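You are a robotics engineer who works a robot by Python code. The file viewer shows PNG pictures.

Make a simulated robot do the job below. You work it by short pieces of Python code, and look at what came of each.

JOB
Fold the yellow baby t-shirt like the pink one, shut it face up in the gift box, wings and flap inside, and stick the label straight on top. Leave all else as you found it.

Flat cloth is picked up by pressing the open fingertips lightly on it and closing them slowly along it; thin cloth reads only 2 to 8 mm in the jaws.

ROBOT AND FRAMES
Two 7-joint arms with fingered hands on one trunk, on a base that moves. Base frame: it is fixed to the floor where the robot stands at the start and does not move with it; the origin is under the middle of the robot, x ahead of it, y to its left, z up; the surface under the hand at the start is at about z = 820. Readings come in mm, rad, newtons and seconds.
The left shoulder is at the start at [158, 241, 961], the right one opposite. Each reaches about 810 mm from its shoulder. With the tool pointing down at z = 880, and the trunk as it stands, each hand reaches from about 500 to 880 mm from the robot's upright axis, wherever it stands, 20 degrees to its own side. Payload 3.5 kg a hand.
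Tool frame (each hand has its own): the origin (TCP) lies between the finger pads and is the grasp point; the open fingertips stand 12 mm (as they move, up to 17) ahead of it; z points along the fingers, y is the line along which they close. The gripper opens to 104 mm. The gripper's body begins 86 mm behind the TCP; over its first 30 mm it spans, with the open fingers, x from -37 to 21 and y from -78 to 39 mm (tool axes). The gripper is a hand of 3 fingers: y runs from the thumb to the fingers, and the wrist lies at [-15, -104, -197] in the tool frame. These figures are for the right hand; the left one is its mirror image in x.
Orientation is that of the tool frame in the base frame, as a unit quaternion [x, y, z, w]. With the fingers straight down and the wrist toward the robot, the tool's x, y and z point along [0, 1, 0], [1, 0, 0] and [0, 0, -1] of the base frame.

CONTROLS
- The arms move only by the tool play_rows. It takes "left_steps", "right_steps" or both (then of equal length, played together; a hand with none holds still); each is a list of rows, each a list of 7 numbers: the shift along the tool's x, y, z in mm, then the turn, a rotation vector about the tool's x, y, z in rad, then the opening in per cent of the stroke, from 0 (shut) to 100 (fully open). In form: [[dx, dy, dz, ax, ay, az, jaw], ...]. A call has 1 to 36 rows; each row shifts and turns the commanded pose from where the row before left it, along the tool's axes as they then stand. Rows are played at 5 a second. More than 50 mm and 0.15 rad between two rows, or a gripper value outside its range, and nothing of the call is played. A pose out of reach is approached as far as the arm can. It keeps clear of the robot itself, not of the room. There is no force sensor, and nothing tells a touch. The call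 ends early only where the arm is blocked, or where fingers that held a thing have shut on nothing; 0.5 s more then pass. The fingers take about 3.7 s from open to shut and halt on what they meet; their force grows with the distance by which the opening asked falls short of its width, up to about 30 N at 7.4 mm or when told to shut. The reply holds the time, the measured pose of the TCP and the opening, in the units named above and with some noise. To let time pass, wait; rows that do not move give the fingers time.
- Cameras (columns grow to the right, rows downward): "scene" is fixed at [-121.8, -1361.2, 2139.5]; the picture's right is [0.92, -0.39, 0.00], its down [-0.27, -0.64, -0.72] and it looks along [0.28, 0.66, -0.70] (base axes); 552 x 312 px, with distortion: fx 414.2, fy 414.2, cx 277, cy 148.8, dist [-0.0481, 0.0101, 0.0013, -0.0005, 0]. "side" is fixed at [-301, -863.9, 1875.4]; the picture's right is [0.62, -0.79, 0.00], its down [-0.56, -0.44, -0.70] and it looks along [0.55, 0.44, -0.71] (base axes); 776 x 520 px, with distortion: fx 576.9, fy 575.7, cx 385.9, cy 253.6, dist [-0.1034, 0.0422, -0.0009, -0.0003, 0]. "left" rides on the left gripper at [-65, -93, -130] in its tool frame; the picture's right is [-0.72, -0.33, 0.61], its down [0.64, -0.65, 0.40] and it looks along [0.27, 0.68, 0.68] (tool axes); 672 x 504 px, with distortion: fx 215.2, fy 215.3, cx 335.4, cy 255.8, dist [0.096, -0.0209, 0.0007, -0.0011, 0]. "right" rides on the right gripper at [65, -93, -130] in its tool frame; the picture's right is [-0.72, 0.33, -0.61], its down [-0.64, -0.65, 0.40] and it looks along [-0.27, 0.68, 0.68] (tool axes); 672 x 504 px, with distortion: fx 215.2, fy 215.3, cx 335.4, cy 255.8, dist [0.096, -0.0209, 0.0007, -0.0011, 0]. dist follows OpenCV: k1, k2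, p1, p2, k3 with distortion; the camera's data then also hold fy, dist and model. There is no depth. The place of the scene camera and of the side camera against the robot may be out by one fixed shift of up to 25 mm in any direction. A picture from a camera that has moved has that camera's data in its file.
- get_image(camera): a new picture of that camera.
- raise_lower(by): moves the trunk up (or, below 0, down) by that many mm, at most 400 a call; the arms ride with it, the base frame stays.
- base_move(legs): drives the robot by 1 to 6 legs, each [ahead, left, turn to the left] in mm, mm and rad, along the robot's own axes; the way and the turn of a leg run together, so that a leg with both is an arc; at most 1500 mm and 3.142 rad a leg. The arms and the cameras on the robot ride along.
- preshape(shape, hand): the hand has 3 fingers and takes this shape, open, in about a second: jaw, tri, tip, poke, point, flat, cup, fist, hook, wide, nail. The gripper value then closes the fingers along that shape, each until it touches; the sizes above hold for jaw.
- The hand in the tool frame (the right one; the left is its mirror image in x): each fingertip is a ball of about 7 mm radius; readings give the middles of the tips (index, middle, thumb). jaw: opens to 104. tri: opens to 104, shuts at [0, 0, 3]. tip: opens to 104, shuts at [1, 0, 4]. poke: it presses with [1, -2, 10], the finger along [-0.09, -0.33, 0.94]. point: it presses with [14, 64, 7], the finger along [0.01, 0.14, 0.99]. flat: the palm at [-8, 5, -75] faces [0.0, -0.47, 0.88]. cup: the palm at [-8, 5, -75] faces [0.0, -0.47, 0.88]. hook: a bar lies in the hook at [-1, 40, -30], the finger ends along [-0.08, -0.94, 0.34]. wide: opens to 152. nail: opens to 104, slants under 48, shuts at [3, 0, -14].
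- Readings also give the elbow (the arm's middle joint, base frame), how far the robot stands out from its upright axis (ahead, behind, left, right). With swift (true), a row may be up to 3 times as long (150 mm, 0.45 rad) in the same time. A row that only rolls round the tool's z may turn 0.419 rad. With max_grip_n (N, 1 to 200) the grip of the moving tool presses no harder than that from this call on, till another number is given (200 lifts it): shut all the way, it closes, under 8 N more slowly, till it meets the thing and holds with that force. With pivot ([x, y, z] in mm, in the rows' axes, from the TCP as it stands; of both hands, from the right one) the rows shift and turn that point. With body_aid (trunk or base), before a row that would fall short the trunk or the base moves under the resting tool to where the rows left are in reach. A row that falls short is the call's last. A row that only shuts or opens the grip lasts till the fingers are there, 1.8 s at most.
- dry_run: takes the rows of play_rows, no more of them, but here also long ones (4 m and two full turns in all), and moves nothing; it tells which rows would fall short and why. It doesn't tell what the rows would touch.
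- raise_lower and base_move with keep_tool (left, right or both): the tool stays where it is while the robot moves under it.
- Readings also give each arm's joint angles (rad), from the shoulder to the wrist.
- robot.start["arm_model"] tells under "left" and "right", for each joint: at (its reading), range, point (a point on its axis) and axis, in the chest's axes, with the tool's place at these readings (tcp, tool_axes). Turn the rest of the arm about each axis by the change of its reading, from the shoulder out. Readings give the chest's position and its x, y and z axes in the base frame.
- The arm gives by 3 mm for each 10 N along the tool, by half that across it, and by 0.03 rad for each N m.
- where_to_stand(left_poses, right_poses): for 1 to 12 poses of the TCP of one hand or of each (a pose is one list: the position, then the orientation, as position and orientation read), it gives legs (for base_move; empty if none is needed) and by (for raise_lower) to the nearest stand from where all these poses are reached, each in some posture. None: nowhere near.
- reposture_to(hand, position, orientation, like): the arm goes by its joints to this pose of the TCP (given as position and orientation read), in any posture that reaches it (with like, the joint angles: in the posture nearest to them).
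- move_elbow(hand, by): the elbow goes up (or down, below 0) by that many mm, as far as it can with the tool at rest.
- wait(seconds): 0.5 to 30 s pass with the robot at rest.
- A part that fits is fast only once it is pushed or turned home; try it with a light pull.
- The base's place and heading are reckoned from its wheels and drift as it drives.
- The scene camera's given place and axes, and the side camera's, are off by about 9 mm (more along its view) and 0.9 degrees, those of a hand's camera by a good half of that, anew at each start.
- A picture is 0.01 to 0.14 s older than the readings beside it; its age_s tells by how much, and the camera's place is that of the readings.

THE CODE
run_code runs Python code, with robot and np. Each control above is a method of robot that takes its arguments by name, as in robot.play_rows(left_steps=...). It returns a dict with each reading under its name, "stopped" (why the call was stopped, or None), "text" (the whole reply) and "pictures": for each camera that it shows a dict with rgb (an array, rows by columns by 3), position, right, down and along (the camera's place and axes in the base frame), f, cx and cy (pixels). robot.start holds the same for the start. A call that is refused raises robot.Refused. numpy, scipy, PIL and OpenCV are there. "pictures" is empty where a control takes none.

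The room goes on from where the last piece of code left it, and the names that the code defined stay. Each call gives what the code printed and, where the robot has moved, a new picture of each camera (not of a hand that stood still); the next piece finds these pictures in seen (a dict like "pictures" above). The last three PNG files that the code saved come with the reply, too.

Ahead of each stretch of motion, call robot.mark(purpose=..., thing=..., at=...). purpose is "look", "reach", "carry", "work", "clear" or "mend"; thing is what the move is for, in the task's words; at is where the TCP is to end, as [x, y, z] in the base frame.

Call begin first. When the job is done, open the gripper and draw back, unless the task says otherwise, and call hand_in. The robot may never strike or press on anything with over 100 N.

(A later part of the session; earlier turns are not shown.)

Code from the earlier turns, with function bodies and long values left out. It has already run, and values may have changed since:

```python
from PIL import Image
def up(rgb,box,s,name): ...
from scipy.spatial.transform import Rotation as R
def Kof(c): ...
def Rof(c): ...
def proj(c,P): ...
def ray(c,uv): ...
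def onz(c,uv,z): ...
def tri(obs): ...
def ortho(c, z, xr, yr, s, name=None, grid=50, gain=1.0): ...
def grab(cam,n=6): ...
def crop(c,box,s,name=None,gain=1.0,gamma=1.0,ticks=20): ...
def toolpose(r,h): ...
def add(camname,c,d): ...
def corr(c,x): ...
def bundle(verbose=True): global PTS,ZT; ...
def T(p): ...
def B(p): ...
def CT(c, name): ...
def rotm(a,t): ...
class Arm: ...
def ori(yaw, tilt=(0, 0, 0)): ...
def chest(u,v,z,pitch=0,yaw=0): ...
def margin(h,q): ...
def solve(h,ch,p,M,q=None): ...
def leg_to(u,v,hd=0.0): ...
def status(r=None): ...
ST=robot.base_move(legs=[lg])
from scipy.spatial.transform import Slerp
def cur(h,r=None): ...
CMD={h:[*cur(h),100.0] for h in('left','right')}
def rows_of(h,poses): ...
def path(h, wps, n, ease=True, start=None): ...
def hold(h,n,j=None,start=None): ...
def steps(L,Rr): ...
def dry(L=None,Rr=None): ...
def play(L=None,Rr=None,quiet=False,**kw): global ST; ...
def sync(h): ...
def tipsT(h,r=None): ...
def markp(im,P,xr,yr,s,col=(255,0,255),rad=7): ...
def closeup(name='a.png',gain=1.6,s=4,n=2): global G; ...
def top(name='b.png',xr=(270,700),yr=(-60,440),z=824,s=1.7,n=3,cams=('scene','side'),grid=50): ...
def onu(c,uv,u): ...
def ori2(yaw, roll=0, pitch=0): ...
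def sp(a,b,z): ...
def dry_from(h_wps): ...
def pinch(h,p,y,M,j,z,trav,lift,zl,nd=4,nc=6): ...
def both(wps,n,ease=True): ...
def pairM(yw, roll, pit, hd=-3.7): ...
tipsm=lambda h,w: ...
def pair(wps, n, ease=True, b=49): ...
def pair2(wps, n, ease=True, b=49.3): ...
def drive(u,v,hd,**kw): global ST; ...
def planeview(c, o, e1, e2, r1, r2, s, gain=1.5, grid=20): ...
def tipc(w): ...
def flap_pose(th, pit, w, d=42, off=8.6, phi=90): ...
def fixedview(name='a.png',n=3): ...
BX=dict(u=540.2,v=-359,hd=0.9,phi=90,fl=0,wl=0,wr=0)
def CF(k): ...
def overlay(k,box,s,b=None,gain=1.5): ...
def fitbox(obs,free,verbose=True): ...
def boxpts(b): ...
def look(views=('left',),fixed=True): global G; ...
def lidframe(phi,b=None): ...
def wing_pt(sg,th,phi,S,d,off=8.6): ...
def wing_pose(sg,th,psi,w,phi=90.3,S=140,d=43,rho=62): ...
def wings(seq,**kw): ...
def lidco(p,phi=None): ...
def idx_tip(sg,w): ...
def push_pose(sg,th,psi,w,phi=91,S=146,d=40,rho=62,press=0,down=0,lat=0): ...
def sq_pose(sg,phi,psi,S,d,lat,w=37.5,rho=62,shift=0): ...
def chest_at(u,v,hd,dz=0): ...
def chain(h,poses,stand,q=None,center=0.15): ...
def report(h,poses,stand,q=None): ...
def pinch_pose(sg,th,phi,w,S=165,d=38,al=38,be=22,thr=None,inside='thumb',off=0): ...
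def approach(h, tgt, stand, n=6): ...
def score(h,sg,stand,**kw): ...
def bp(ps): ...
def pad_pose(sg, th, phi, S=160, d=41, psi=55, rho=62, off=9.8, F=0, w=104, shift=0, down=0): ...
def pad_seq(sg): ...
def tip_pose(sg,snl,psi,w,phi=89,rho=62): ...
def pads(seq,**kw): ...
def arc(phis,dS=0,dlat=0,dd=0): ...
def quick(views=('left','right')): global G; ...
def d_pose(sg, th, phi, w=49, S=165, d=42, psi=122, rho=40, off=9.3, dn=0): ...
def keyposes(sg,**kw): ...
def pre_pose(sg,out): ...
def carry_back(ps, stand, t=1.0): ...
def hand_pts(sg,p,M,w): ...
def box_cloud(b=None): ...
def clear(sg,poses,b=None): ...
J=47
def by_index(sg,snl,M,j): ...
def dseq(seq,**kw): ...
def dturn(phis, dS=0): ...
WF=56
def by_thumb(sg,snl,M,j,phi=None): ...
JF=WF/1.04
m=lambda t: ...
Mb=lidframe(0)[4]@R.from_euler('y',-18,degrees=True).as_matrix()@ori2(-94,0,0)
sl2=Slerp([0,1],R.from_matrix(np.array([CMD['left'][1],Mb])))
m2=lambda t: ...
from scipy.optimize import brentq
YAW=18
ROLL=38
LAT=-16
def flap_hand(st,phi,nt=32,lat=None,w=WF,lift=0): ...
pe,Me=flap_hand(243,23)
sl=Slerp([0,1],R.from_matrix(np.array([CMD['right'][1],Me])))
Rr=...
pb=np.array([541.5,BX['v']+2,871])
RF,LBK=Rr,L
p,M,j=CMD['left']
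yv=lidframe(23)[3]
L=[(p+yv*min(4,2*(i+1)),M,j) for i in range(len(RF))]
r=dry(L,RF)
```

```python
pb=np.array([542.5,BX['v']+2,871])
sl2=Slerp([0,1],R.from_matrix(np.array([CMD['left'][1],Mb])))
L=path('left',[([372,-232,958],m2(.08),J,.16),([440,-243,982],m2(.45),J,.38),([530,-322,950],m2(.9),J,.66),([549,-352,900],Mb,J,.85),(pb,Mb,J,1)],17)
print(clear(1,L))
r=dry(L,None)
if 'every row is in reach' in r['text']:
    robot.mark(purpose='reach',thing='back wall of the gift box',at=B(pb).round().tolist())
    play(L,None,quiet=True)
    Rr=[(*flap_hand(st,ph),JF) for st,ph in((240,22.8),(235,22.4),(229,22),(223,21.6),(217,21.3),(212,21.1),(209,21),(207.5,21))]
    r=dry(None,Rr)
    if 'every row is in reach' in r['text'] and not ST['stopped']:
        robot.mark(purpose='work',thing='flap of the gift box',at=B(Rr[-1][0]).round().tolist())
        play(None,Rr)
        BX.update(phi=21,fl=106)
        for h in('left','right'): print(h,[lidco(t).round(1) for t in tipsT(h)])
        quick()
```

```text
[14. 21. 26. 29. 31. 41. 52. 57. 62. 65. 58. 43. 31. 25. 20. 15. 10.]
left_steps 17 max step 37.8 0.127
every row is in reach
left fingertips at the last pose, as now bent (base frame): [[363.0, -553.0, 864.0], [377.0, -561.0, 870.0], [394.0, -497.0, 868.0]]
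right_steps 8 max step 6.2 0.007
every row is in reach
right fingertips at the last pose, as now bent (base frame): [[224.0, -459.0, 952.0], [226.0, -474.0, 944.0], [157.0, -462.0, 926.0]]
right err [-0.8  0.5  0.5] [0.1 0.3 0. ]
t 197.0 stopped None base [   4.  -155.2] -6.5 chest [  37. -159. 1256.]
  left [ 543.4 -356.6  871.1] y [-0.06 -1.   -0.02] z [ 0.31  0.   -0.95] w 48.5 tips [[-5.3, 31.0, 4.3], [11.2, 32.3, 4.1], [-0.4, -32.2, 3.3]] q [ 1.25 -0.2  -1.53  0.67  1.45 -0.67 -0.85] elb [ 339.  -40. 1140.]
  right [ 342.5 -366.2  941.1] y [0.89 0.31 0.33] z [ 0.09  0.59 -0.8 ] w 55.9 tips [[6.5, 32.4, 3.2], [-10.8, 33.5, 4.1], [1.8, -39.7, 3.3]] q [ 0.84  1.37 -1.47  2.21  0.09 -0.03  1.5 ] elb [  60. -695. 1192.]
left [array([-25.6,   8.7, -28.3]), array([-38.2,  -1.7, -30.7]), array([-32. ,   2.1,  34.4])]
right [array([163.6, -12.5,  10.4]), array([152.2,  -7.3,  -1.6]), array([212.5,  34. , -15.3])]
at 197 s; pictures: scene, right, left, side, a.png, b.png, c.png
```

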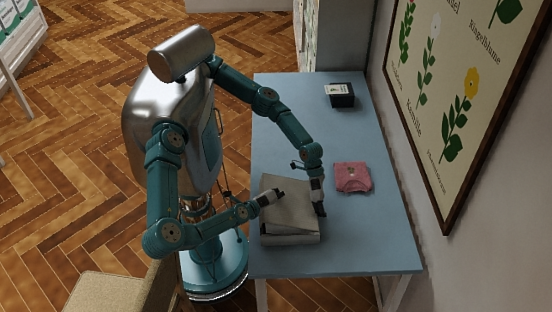

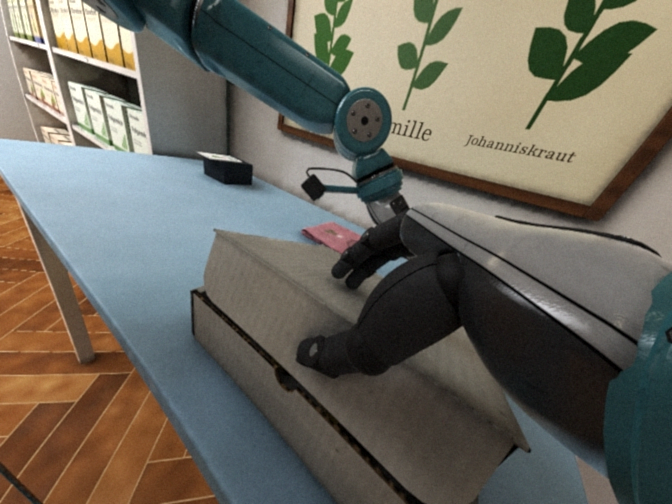

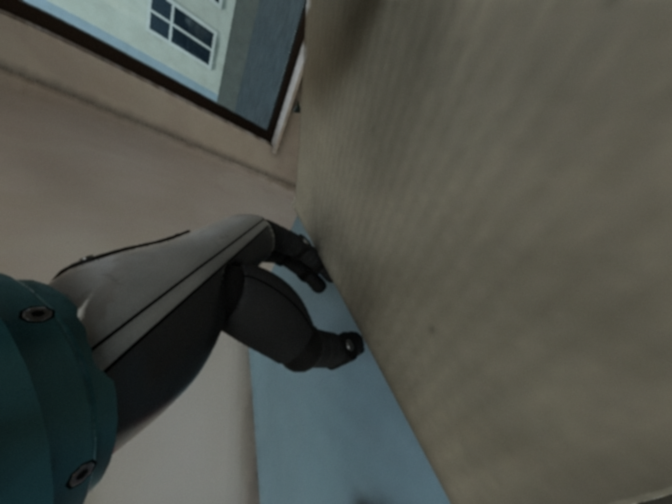

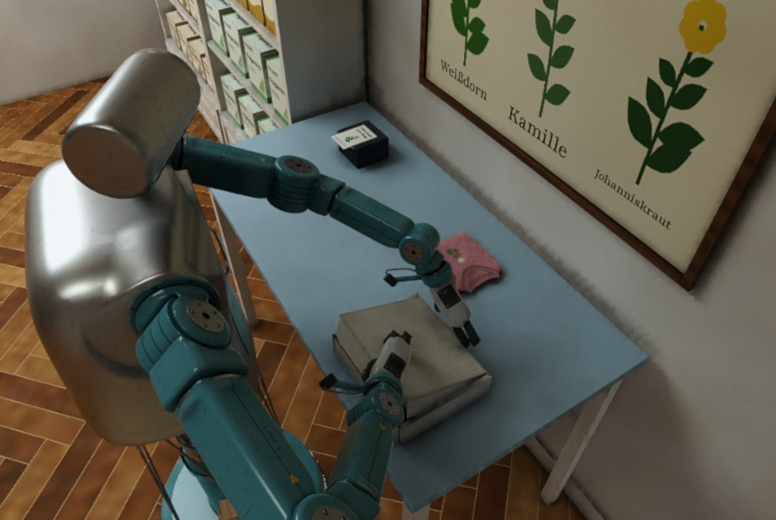

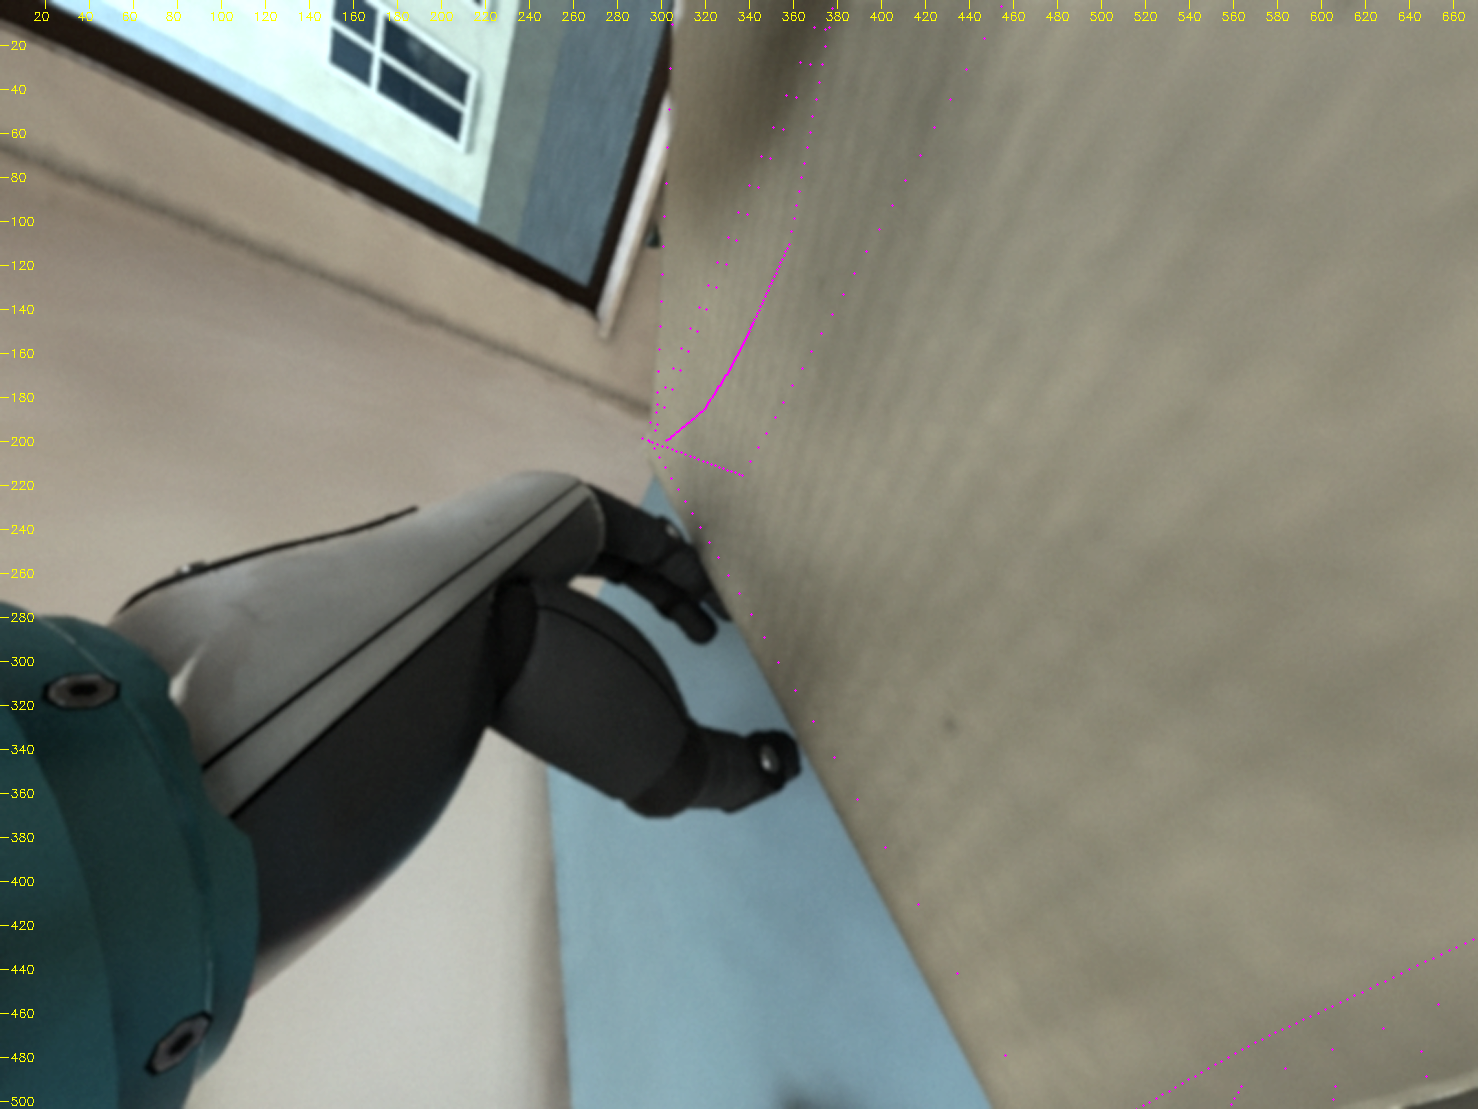

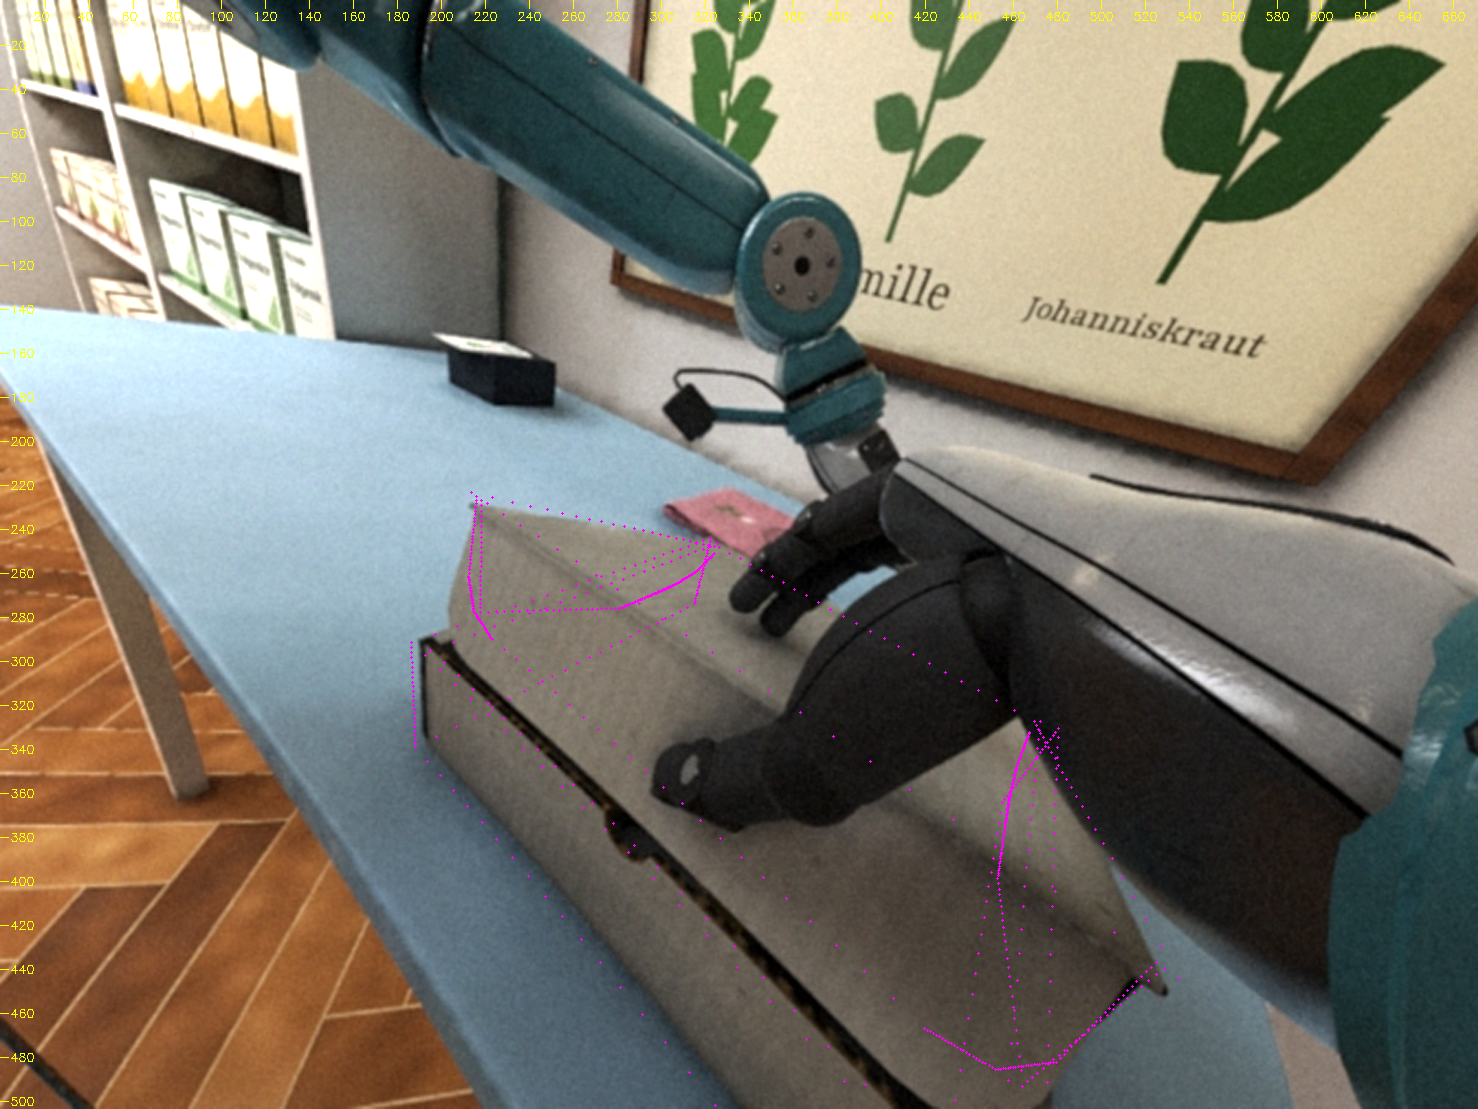

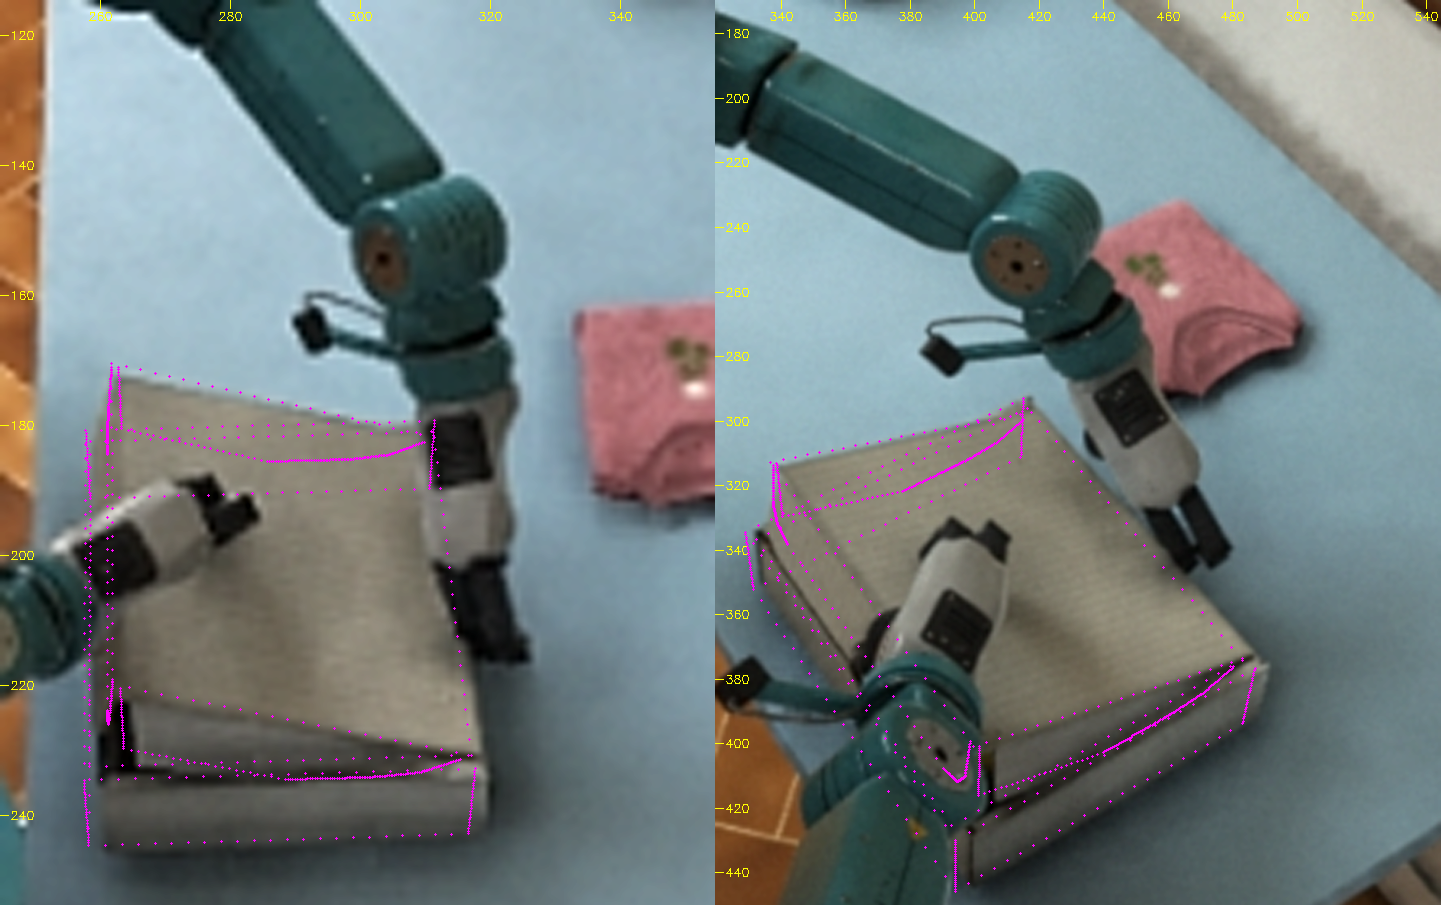

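```python
G={k:grab(k,5) for k in('left','right','scene','side')}
crop(G['right'],(170,210,350,410),7,'a.png',1.8)
crop(G['right'],(380,380,560,504),7,'b.png',2.0)
a=crop(G['scene'],(250,165,325,252),11,gain=1.7,ticks=10);b=crop(G['side'],(380,370,440,450),12,gain=2,ticks=10)
Image.fromarray(np.hstack([a[:950],b[:950]])).save('c.png')
```

```text
at 197 s; pictures: a.png, b.png, c.png
```

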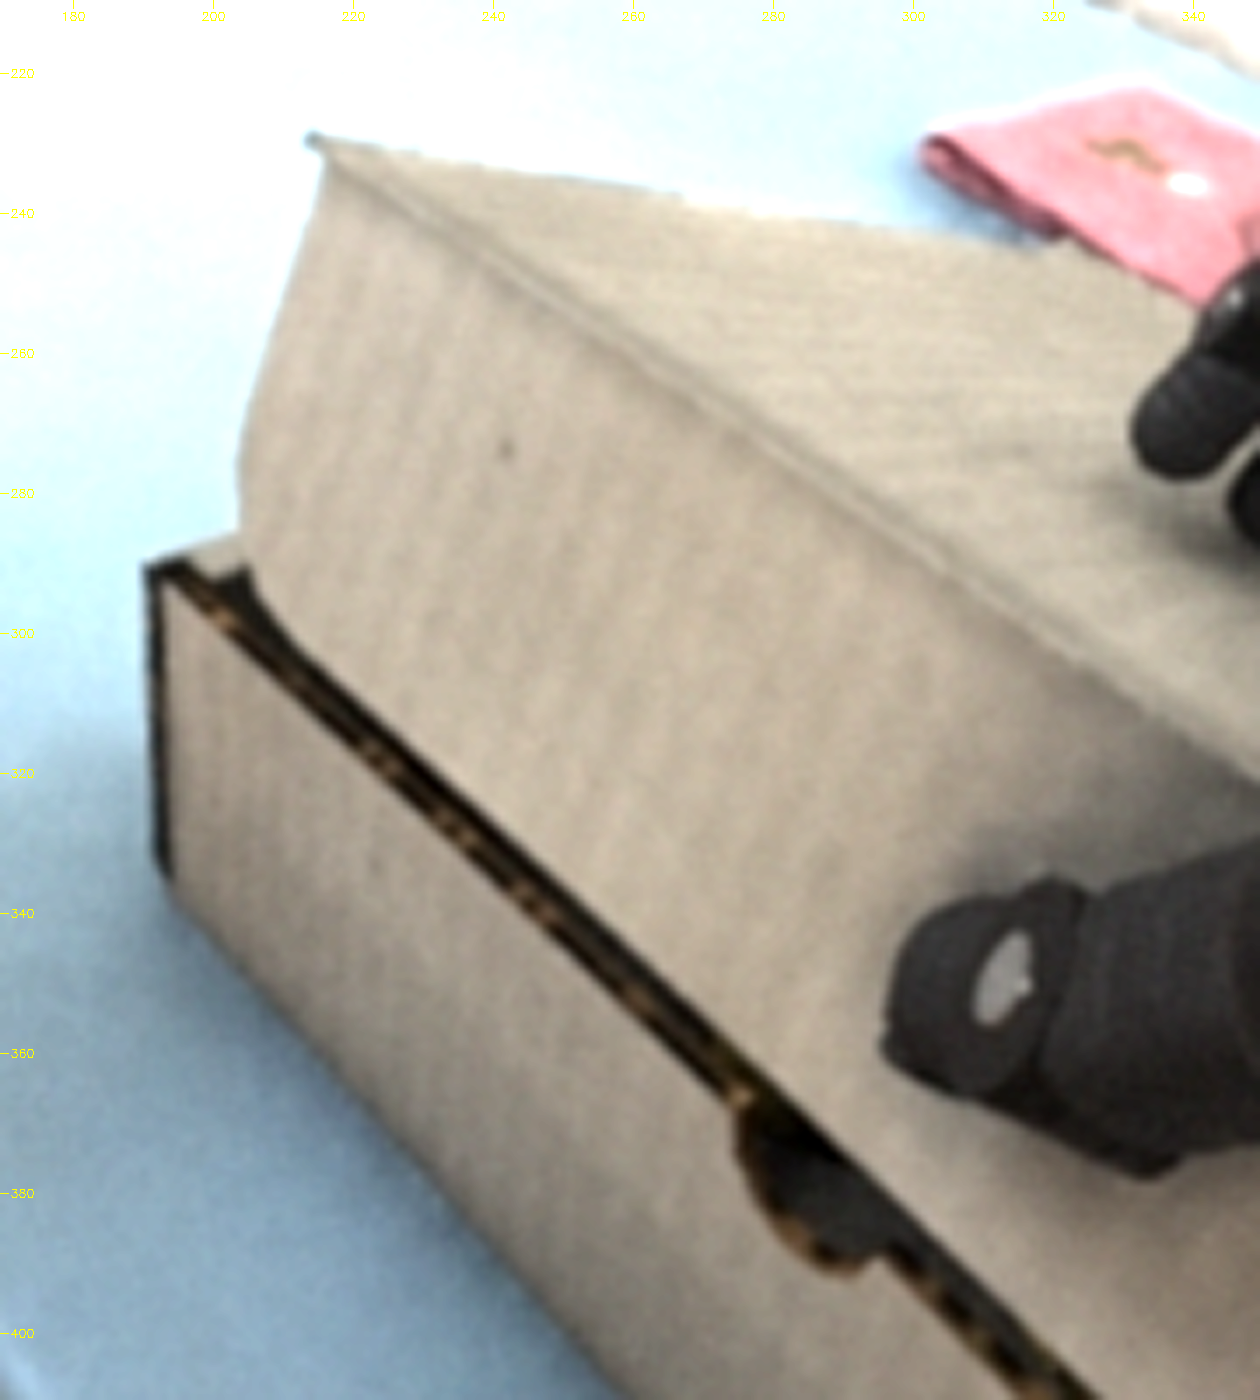

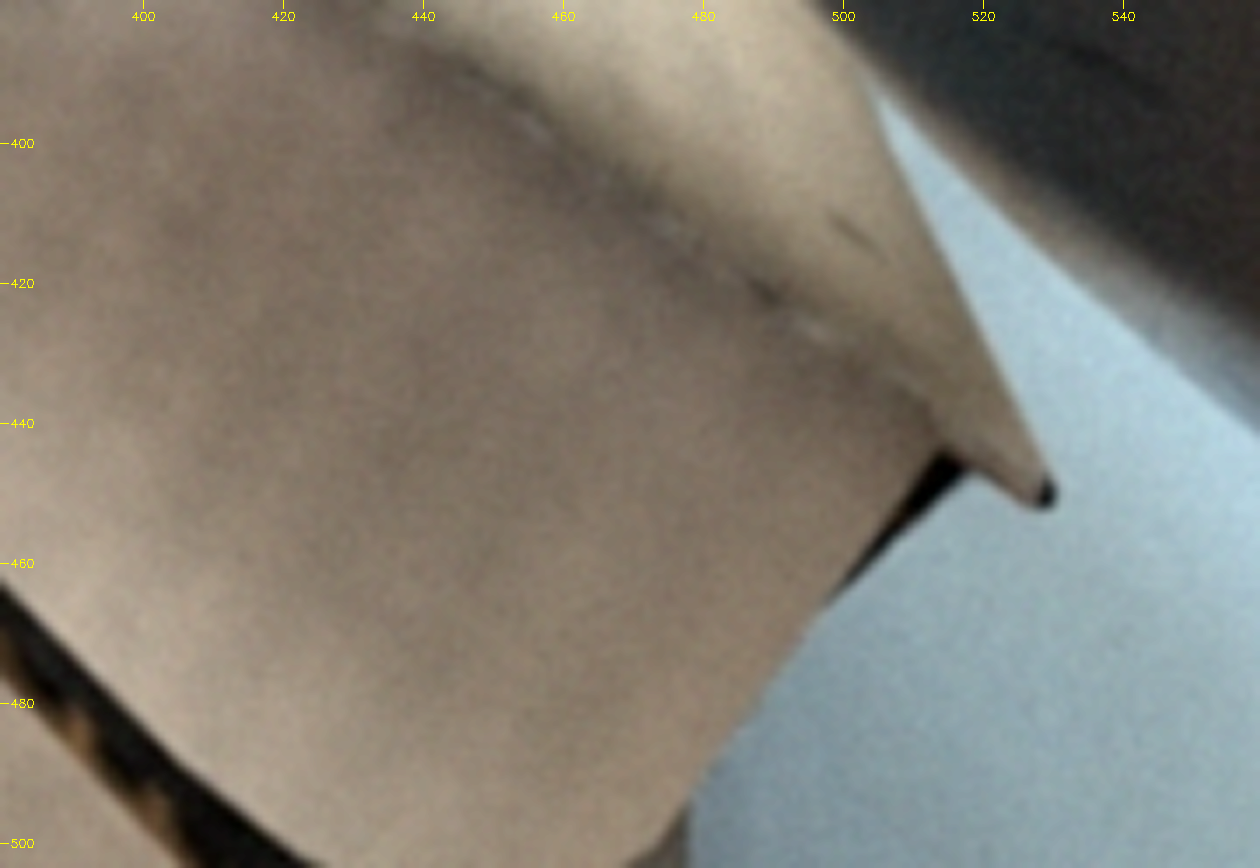

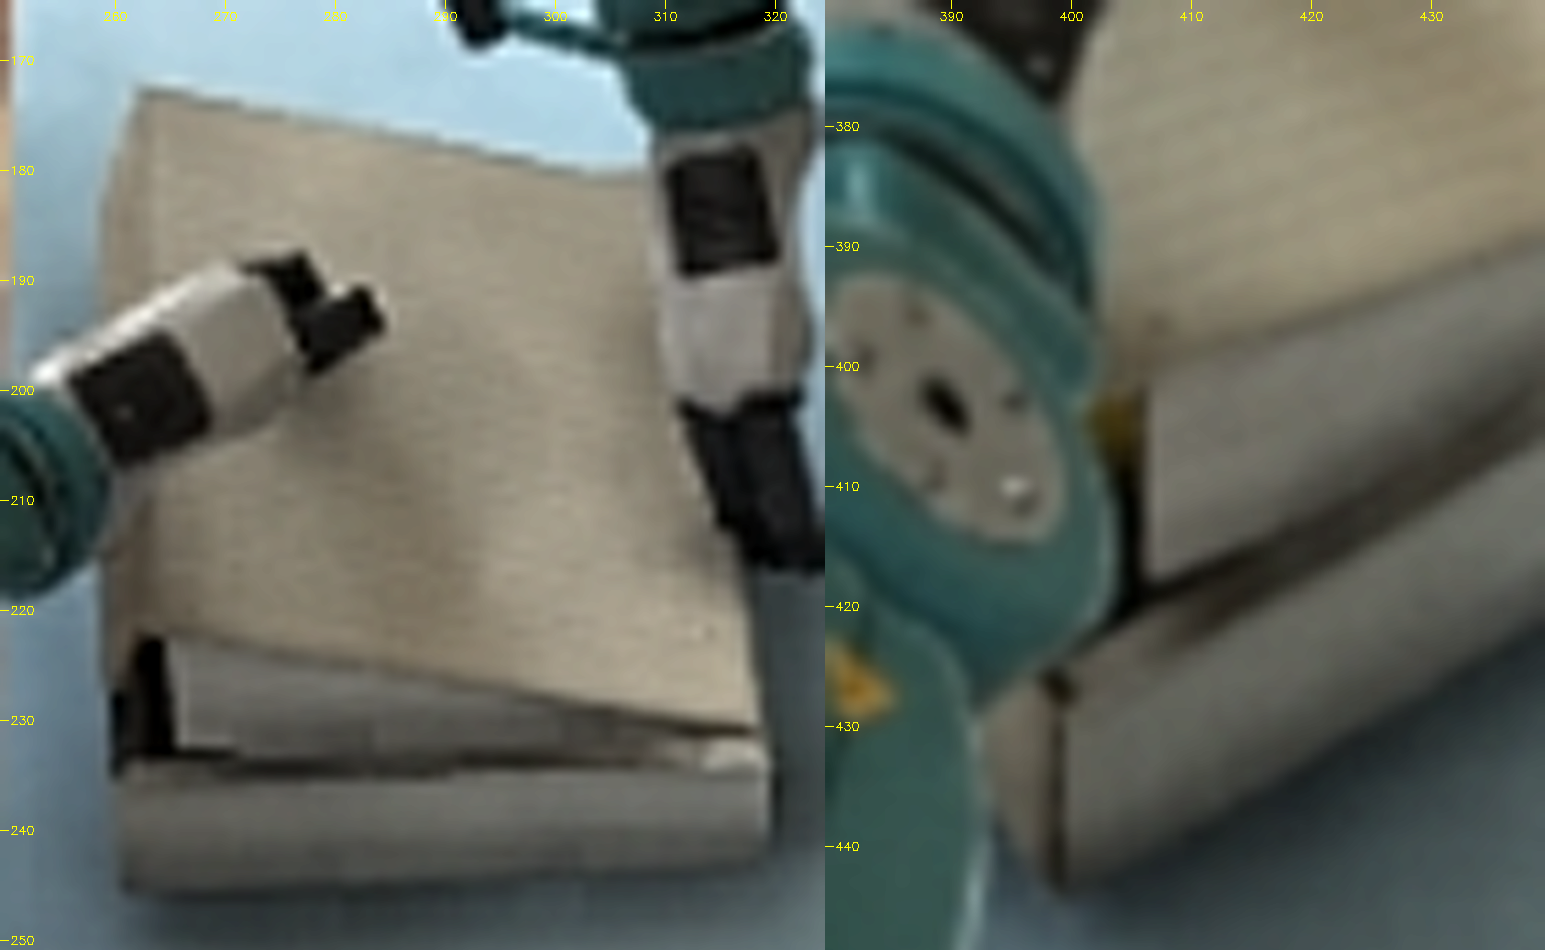

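```python
obs=[('right','tFL',(191,290.5)),('right','bFL',(192.5,334)),('right','cL',(214.5,229.5)),('right','cR',(529,450)),('right','f0L',(216.5,232)),('right','f0R',(514.5,444)),('right','f1L',(204,274)),('right','f3L',(213,303)),('right','f3R',(406,489)),
('scene','cL',(262,173)),('scene','cR',(263,222.3)),('scene','tFR',(260.3,235)),('scene','bFR',(260.7,245)),('scene','tBR',(319.3,233.8)),('scene','hR',(318,230.8)),('side','tFR',(398.7,426.5)),('side','bFR',(399,443.5)),('left','hR',(294.5,207))]
fitbox(obs,['u','v','hd','phi','fl'])
P=boxpts(BX); print({k:P[k].round(1) for k in('f3L','f3R','iFL','iFR','cL','cR')})
print([lidco(t).round(1) for t in tipsT('right')])
Image.fromarray(overlay('right',(150,200,560,504),3.5,gain=1.7)).save('a.png')
a=overlay('scene',(245,150,335,255),8.7);b=overlay('side',(320,280,505,452),910/172)
Image.fromarray(np.hstack([a[:905],b[:905]])).save('c.png')
```

```text
{'u': 521.5, 'v': -357.8, 'hd': 0.9, 'phi': 18.5, 'fl': 93.2, 'wl': 90, 'wr': 90} res [0.4 4.2 3.5 4.8 2.7 0.8 3.8 2.  7.3 1.  0.8 1.3 1.  1.4 0.7 2.9 2.5 1.6]
{'f3L': array([ 305.2, -267.1,  894.9]), 'f3R': array([ 308.1, -455.1,  894.9]), 'iFL': array([ 307.2, -241.6,  885. ]), 'iFR': array([ 310.9, -480.6,  885. ]), 'cL': array([ 319.6, -243.4,  948.9]), 'cR': array([ 323.3, -478.4,  948.9])}
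[array([167. , -18.3,  10.8]), array([156.1, -12.5,  -1.4]), array([218.2,  26.2, -14.3])]
at 197 s; pictures: a.png, c.png
```

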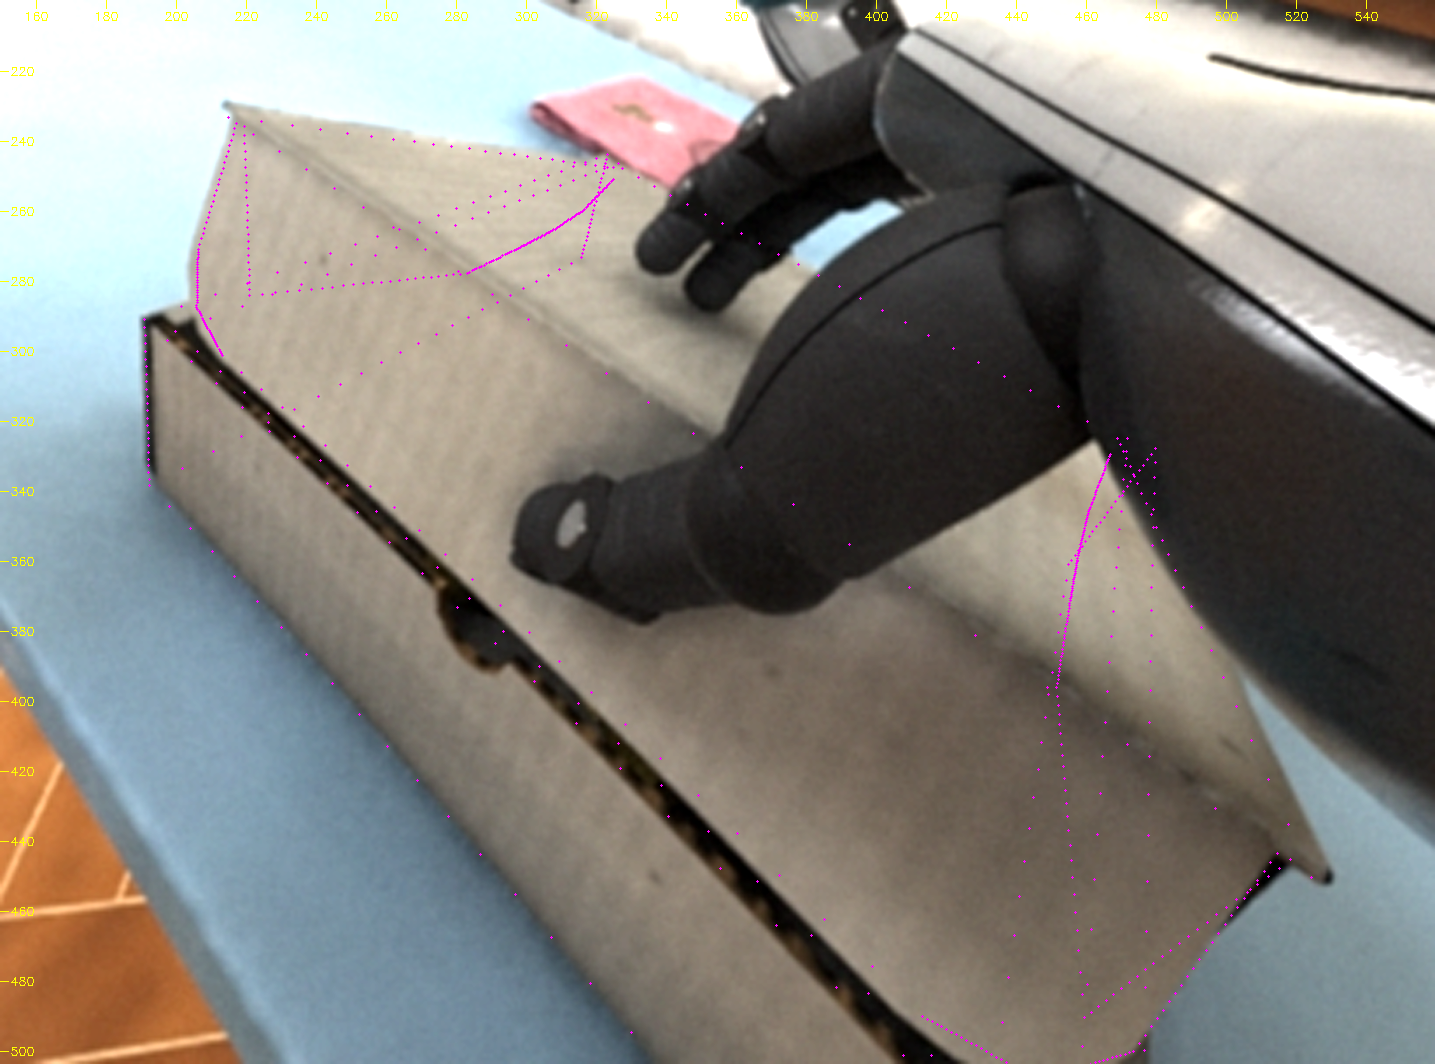

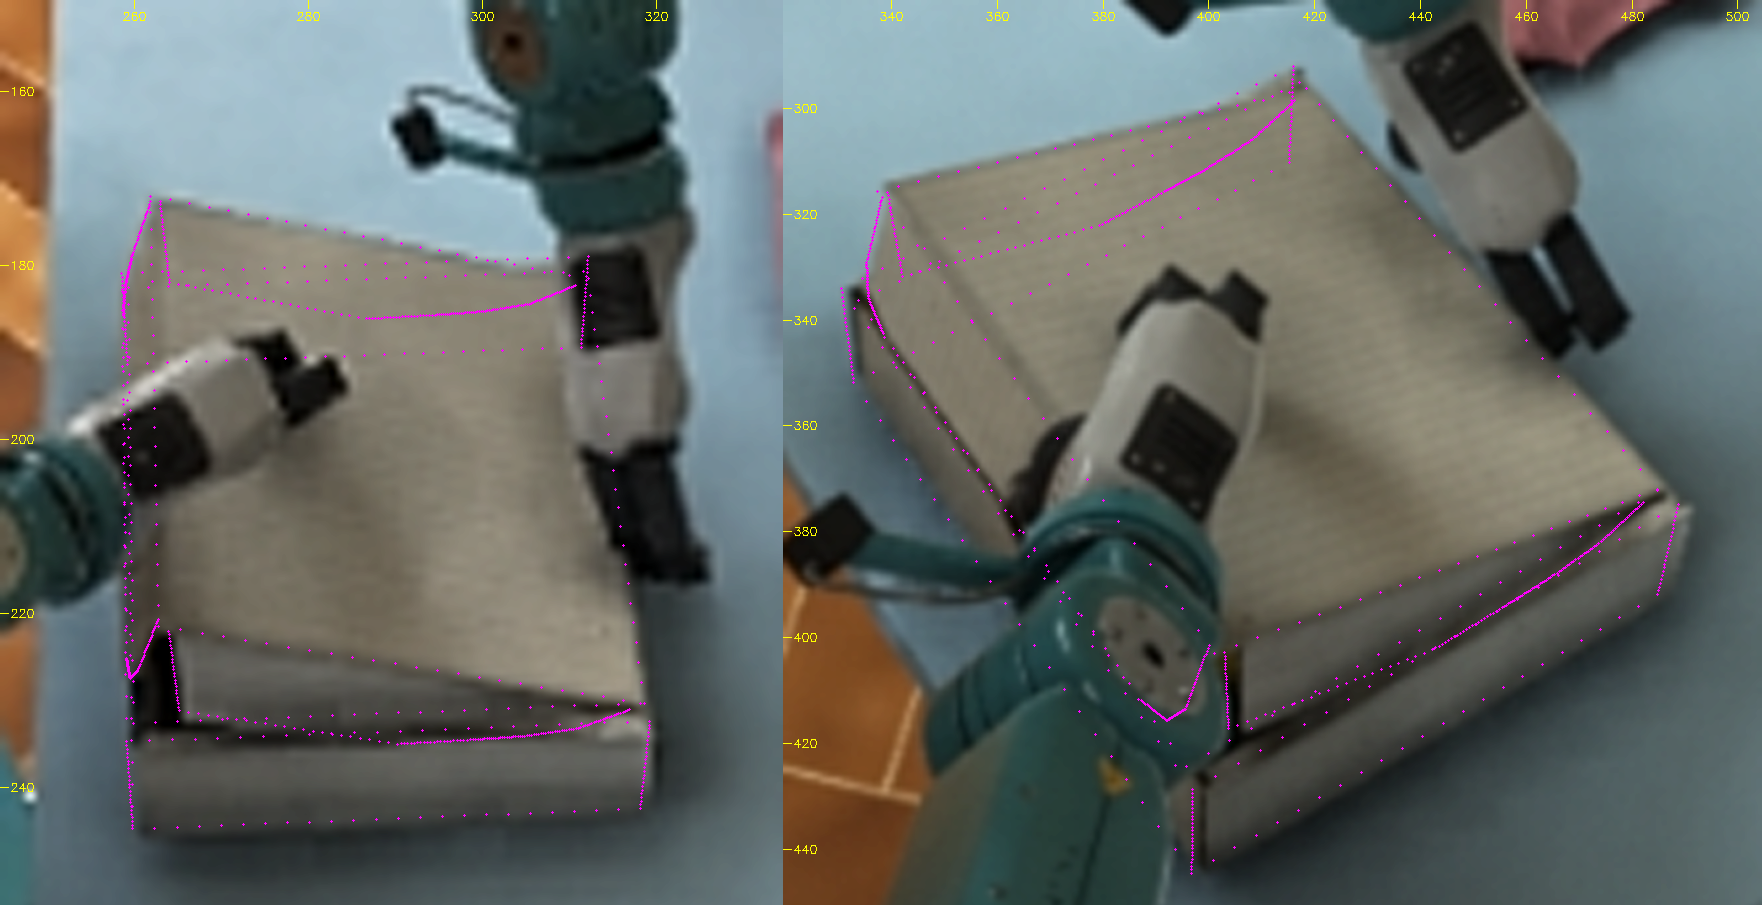

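```python
BX.update(u=522.3,phi=18.8)
p,M,j=CMD['right']; H,s,n,y,Rb=lidframe(BX['phi'])
Rr=[(p+Rb@np.array([x,0,z]),M,j) for x,z in((2.5,0.6),(5.5,1.3),(7.5,1.5),(8.5,1.2))]
p1=Rr[-1][0]
for a in(1.2,2.8,4.2,5.0):
    Q=R.from_rotvec(-y*np.radians(a)).as_matrix(); Rr.append((H+Q@(p1-H),Q@M,j))
r=dry(None,Rr)
if 'every row is in reach' in r['text']:
    robot.mark(purpose='work',thing='flap of the gift box',at=B(Rr[-1][0]).round().tolist())
    play(None,Rr)
    BX.update(phi=14.2,fl=104)
    print([lidco(t).round(1) for t in tipsT('right')])
    G={k:grab(k,3) for k in('left','right','scene','side')}
    Image.fromarray(overlay('right',(150,200,560,504),3.5,gain=1.7)).save('a.png')
    a=overlay('scene',(245,150,335,255),8.7);b=overlay('side',(320,280,505,452),910/172)
    Image.fromarray(np.hstack([a[:905],b[:905]])).save('c.png')
```

```text
right_steps 8 max step 5.1 0.028
every row is in reach
right fingertips at the last pose, as now bent (base frame): [[224.0, -460.0, 939.0], [228.0, -475.0, 932.0], [159.0, -463.0, 909.0]]
right err [-1.1  0.3 -0.3] [ 0.1  0.5 -0. ]
t 199.2 stopped None base [   4.  -155.2] -6.5 chest [  37. -159. 1256.]
  left [ 544.  -356.6  871.4] y [-0.05 -1.   -0.02] z [ 0.31  0.   -0.95] w 48.5 tips [[-5.3, 31.0, 4.3], [11.2, 32.3, 4.1], [-0.4, -32.2, 3.3]] q [ 1.26 -0.2  -1.54  0.67  1.45 -0.67 -0.84] elb [ 339.  -40. 1140.]
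  right [ 346.  -366.4  926.4] y [0.86 0.31 0.4 ] z [ 0.16  0.59 -0.79] w 56.9 tips [[6.1, 34.7, 4.0], [-10.9, 35.2, 3.7], [2.1, -37.7, 3.5]] q [ 0.39  1.31 -1.03  2.16 -0.02  0.    1.45] elb [  42. -688. 1160.]
[array([158.2, -19.7,  11.4]), array([148.2, -14.6,  -1.4]), array([209.8,  24.7, -13.5])]
at 200 s; pictures: scene, right, side, a.png, c.png
```

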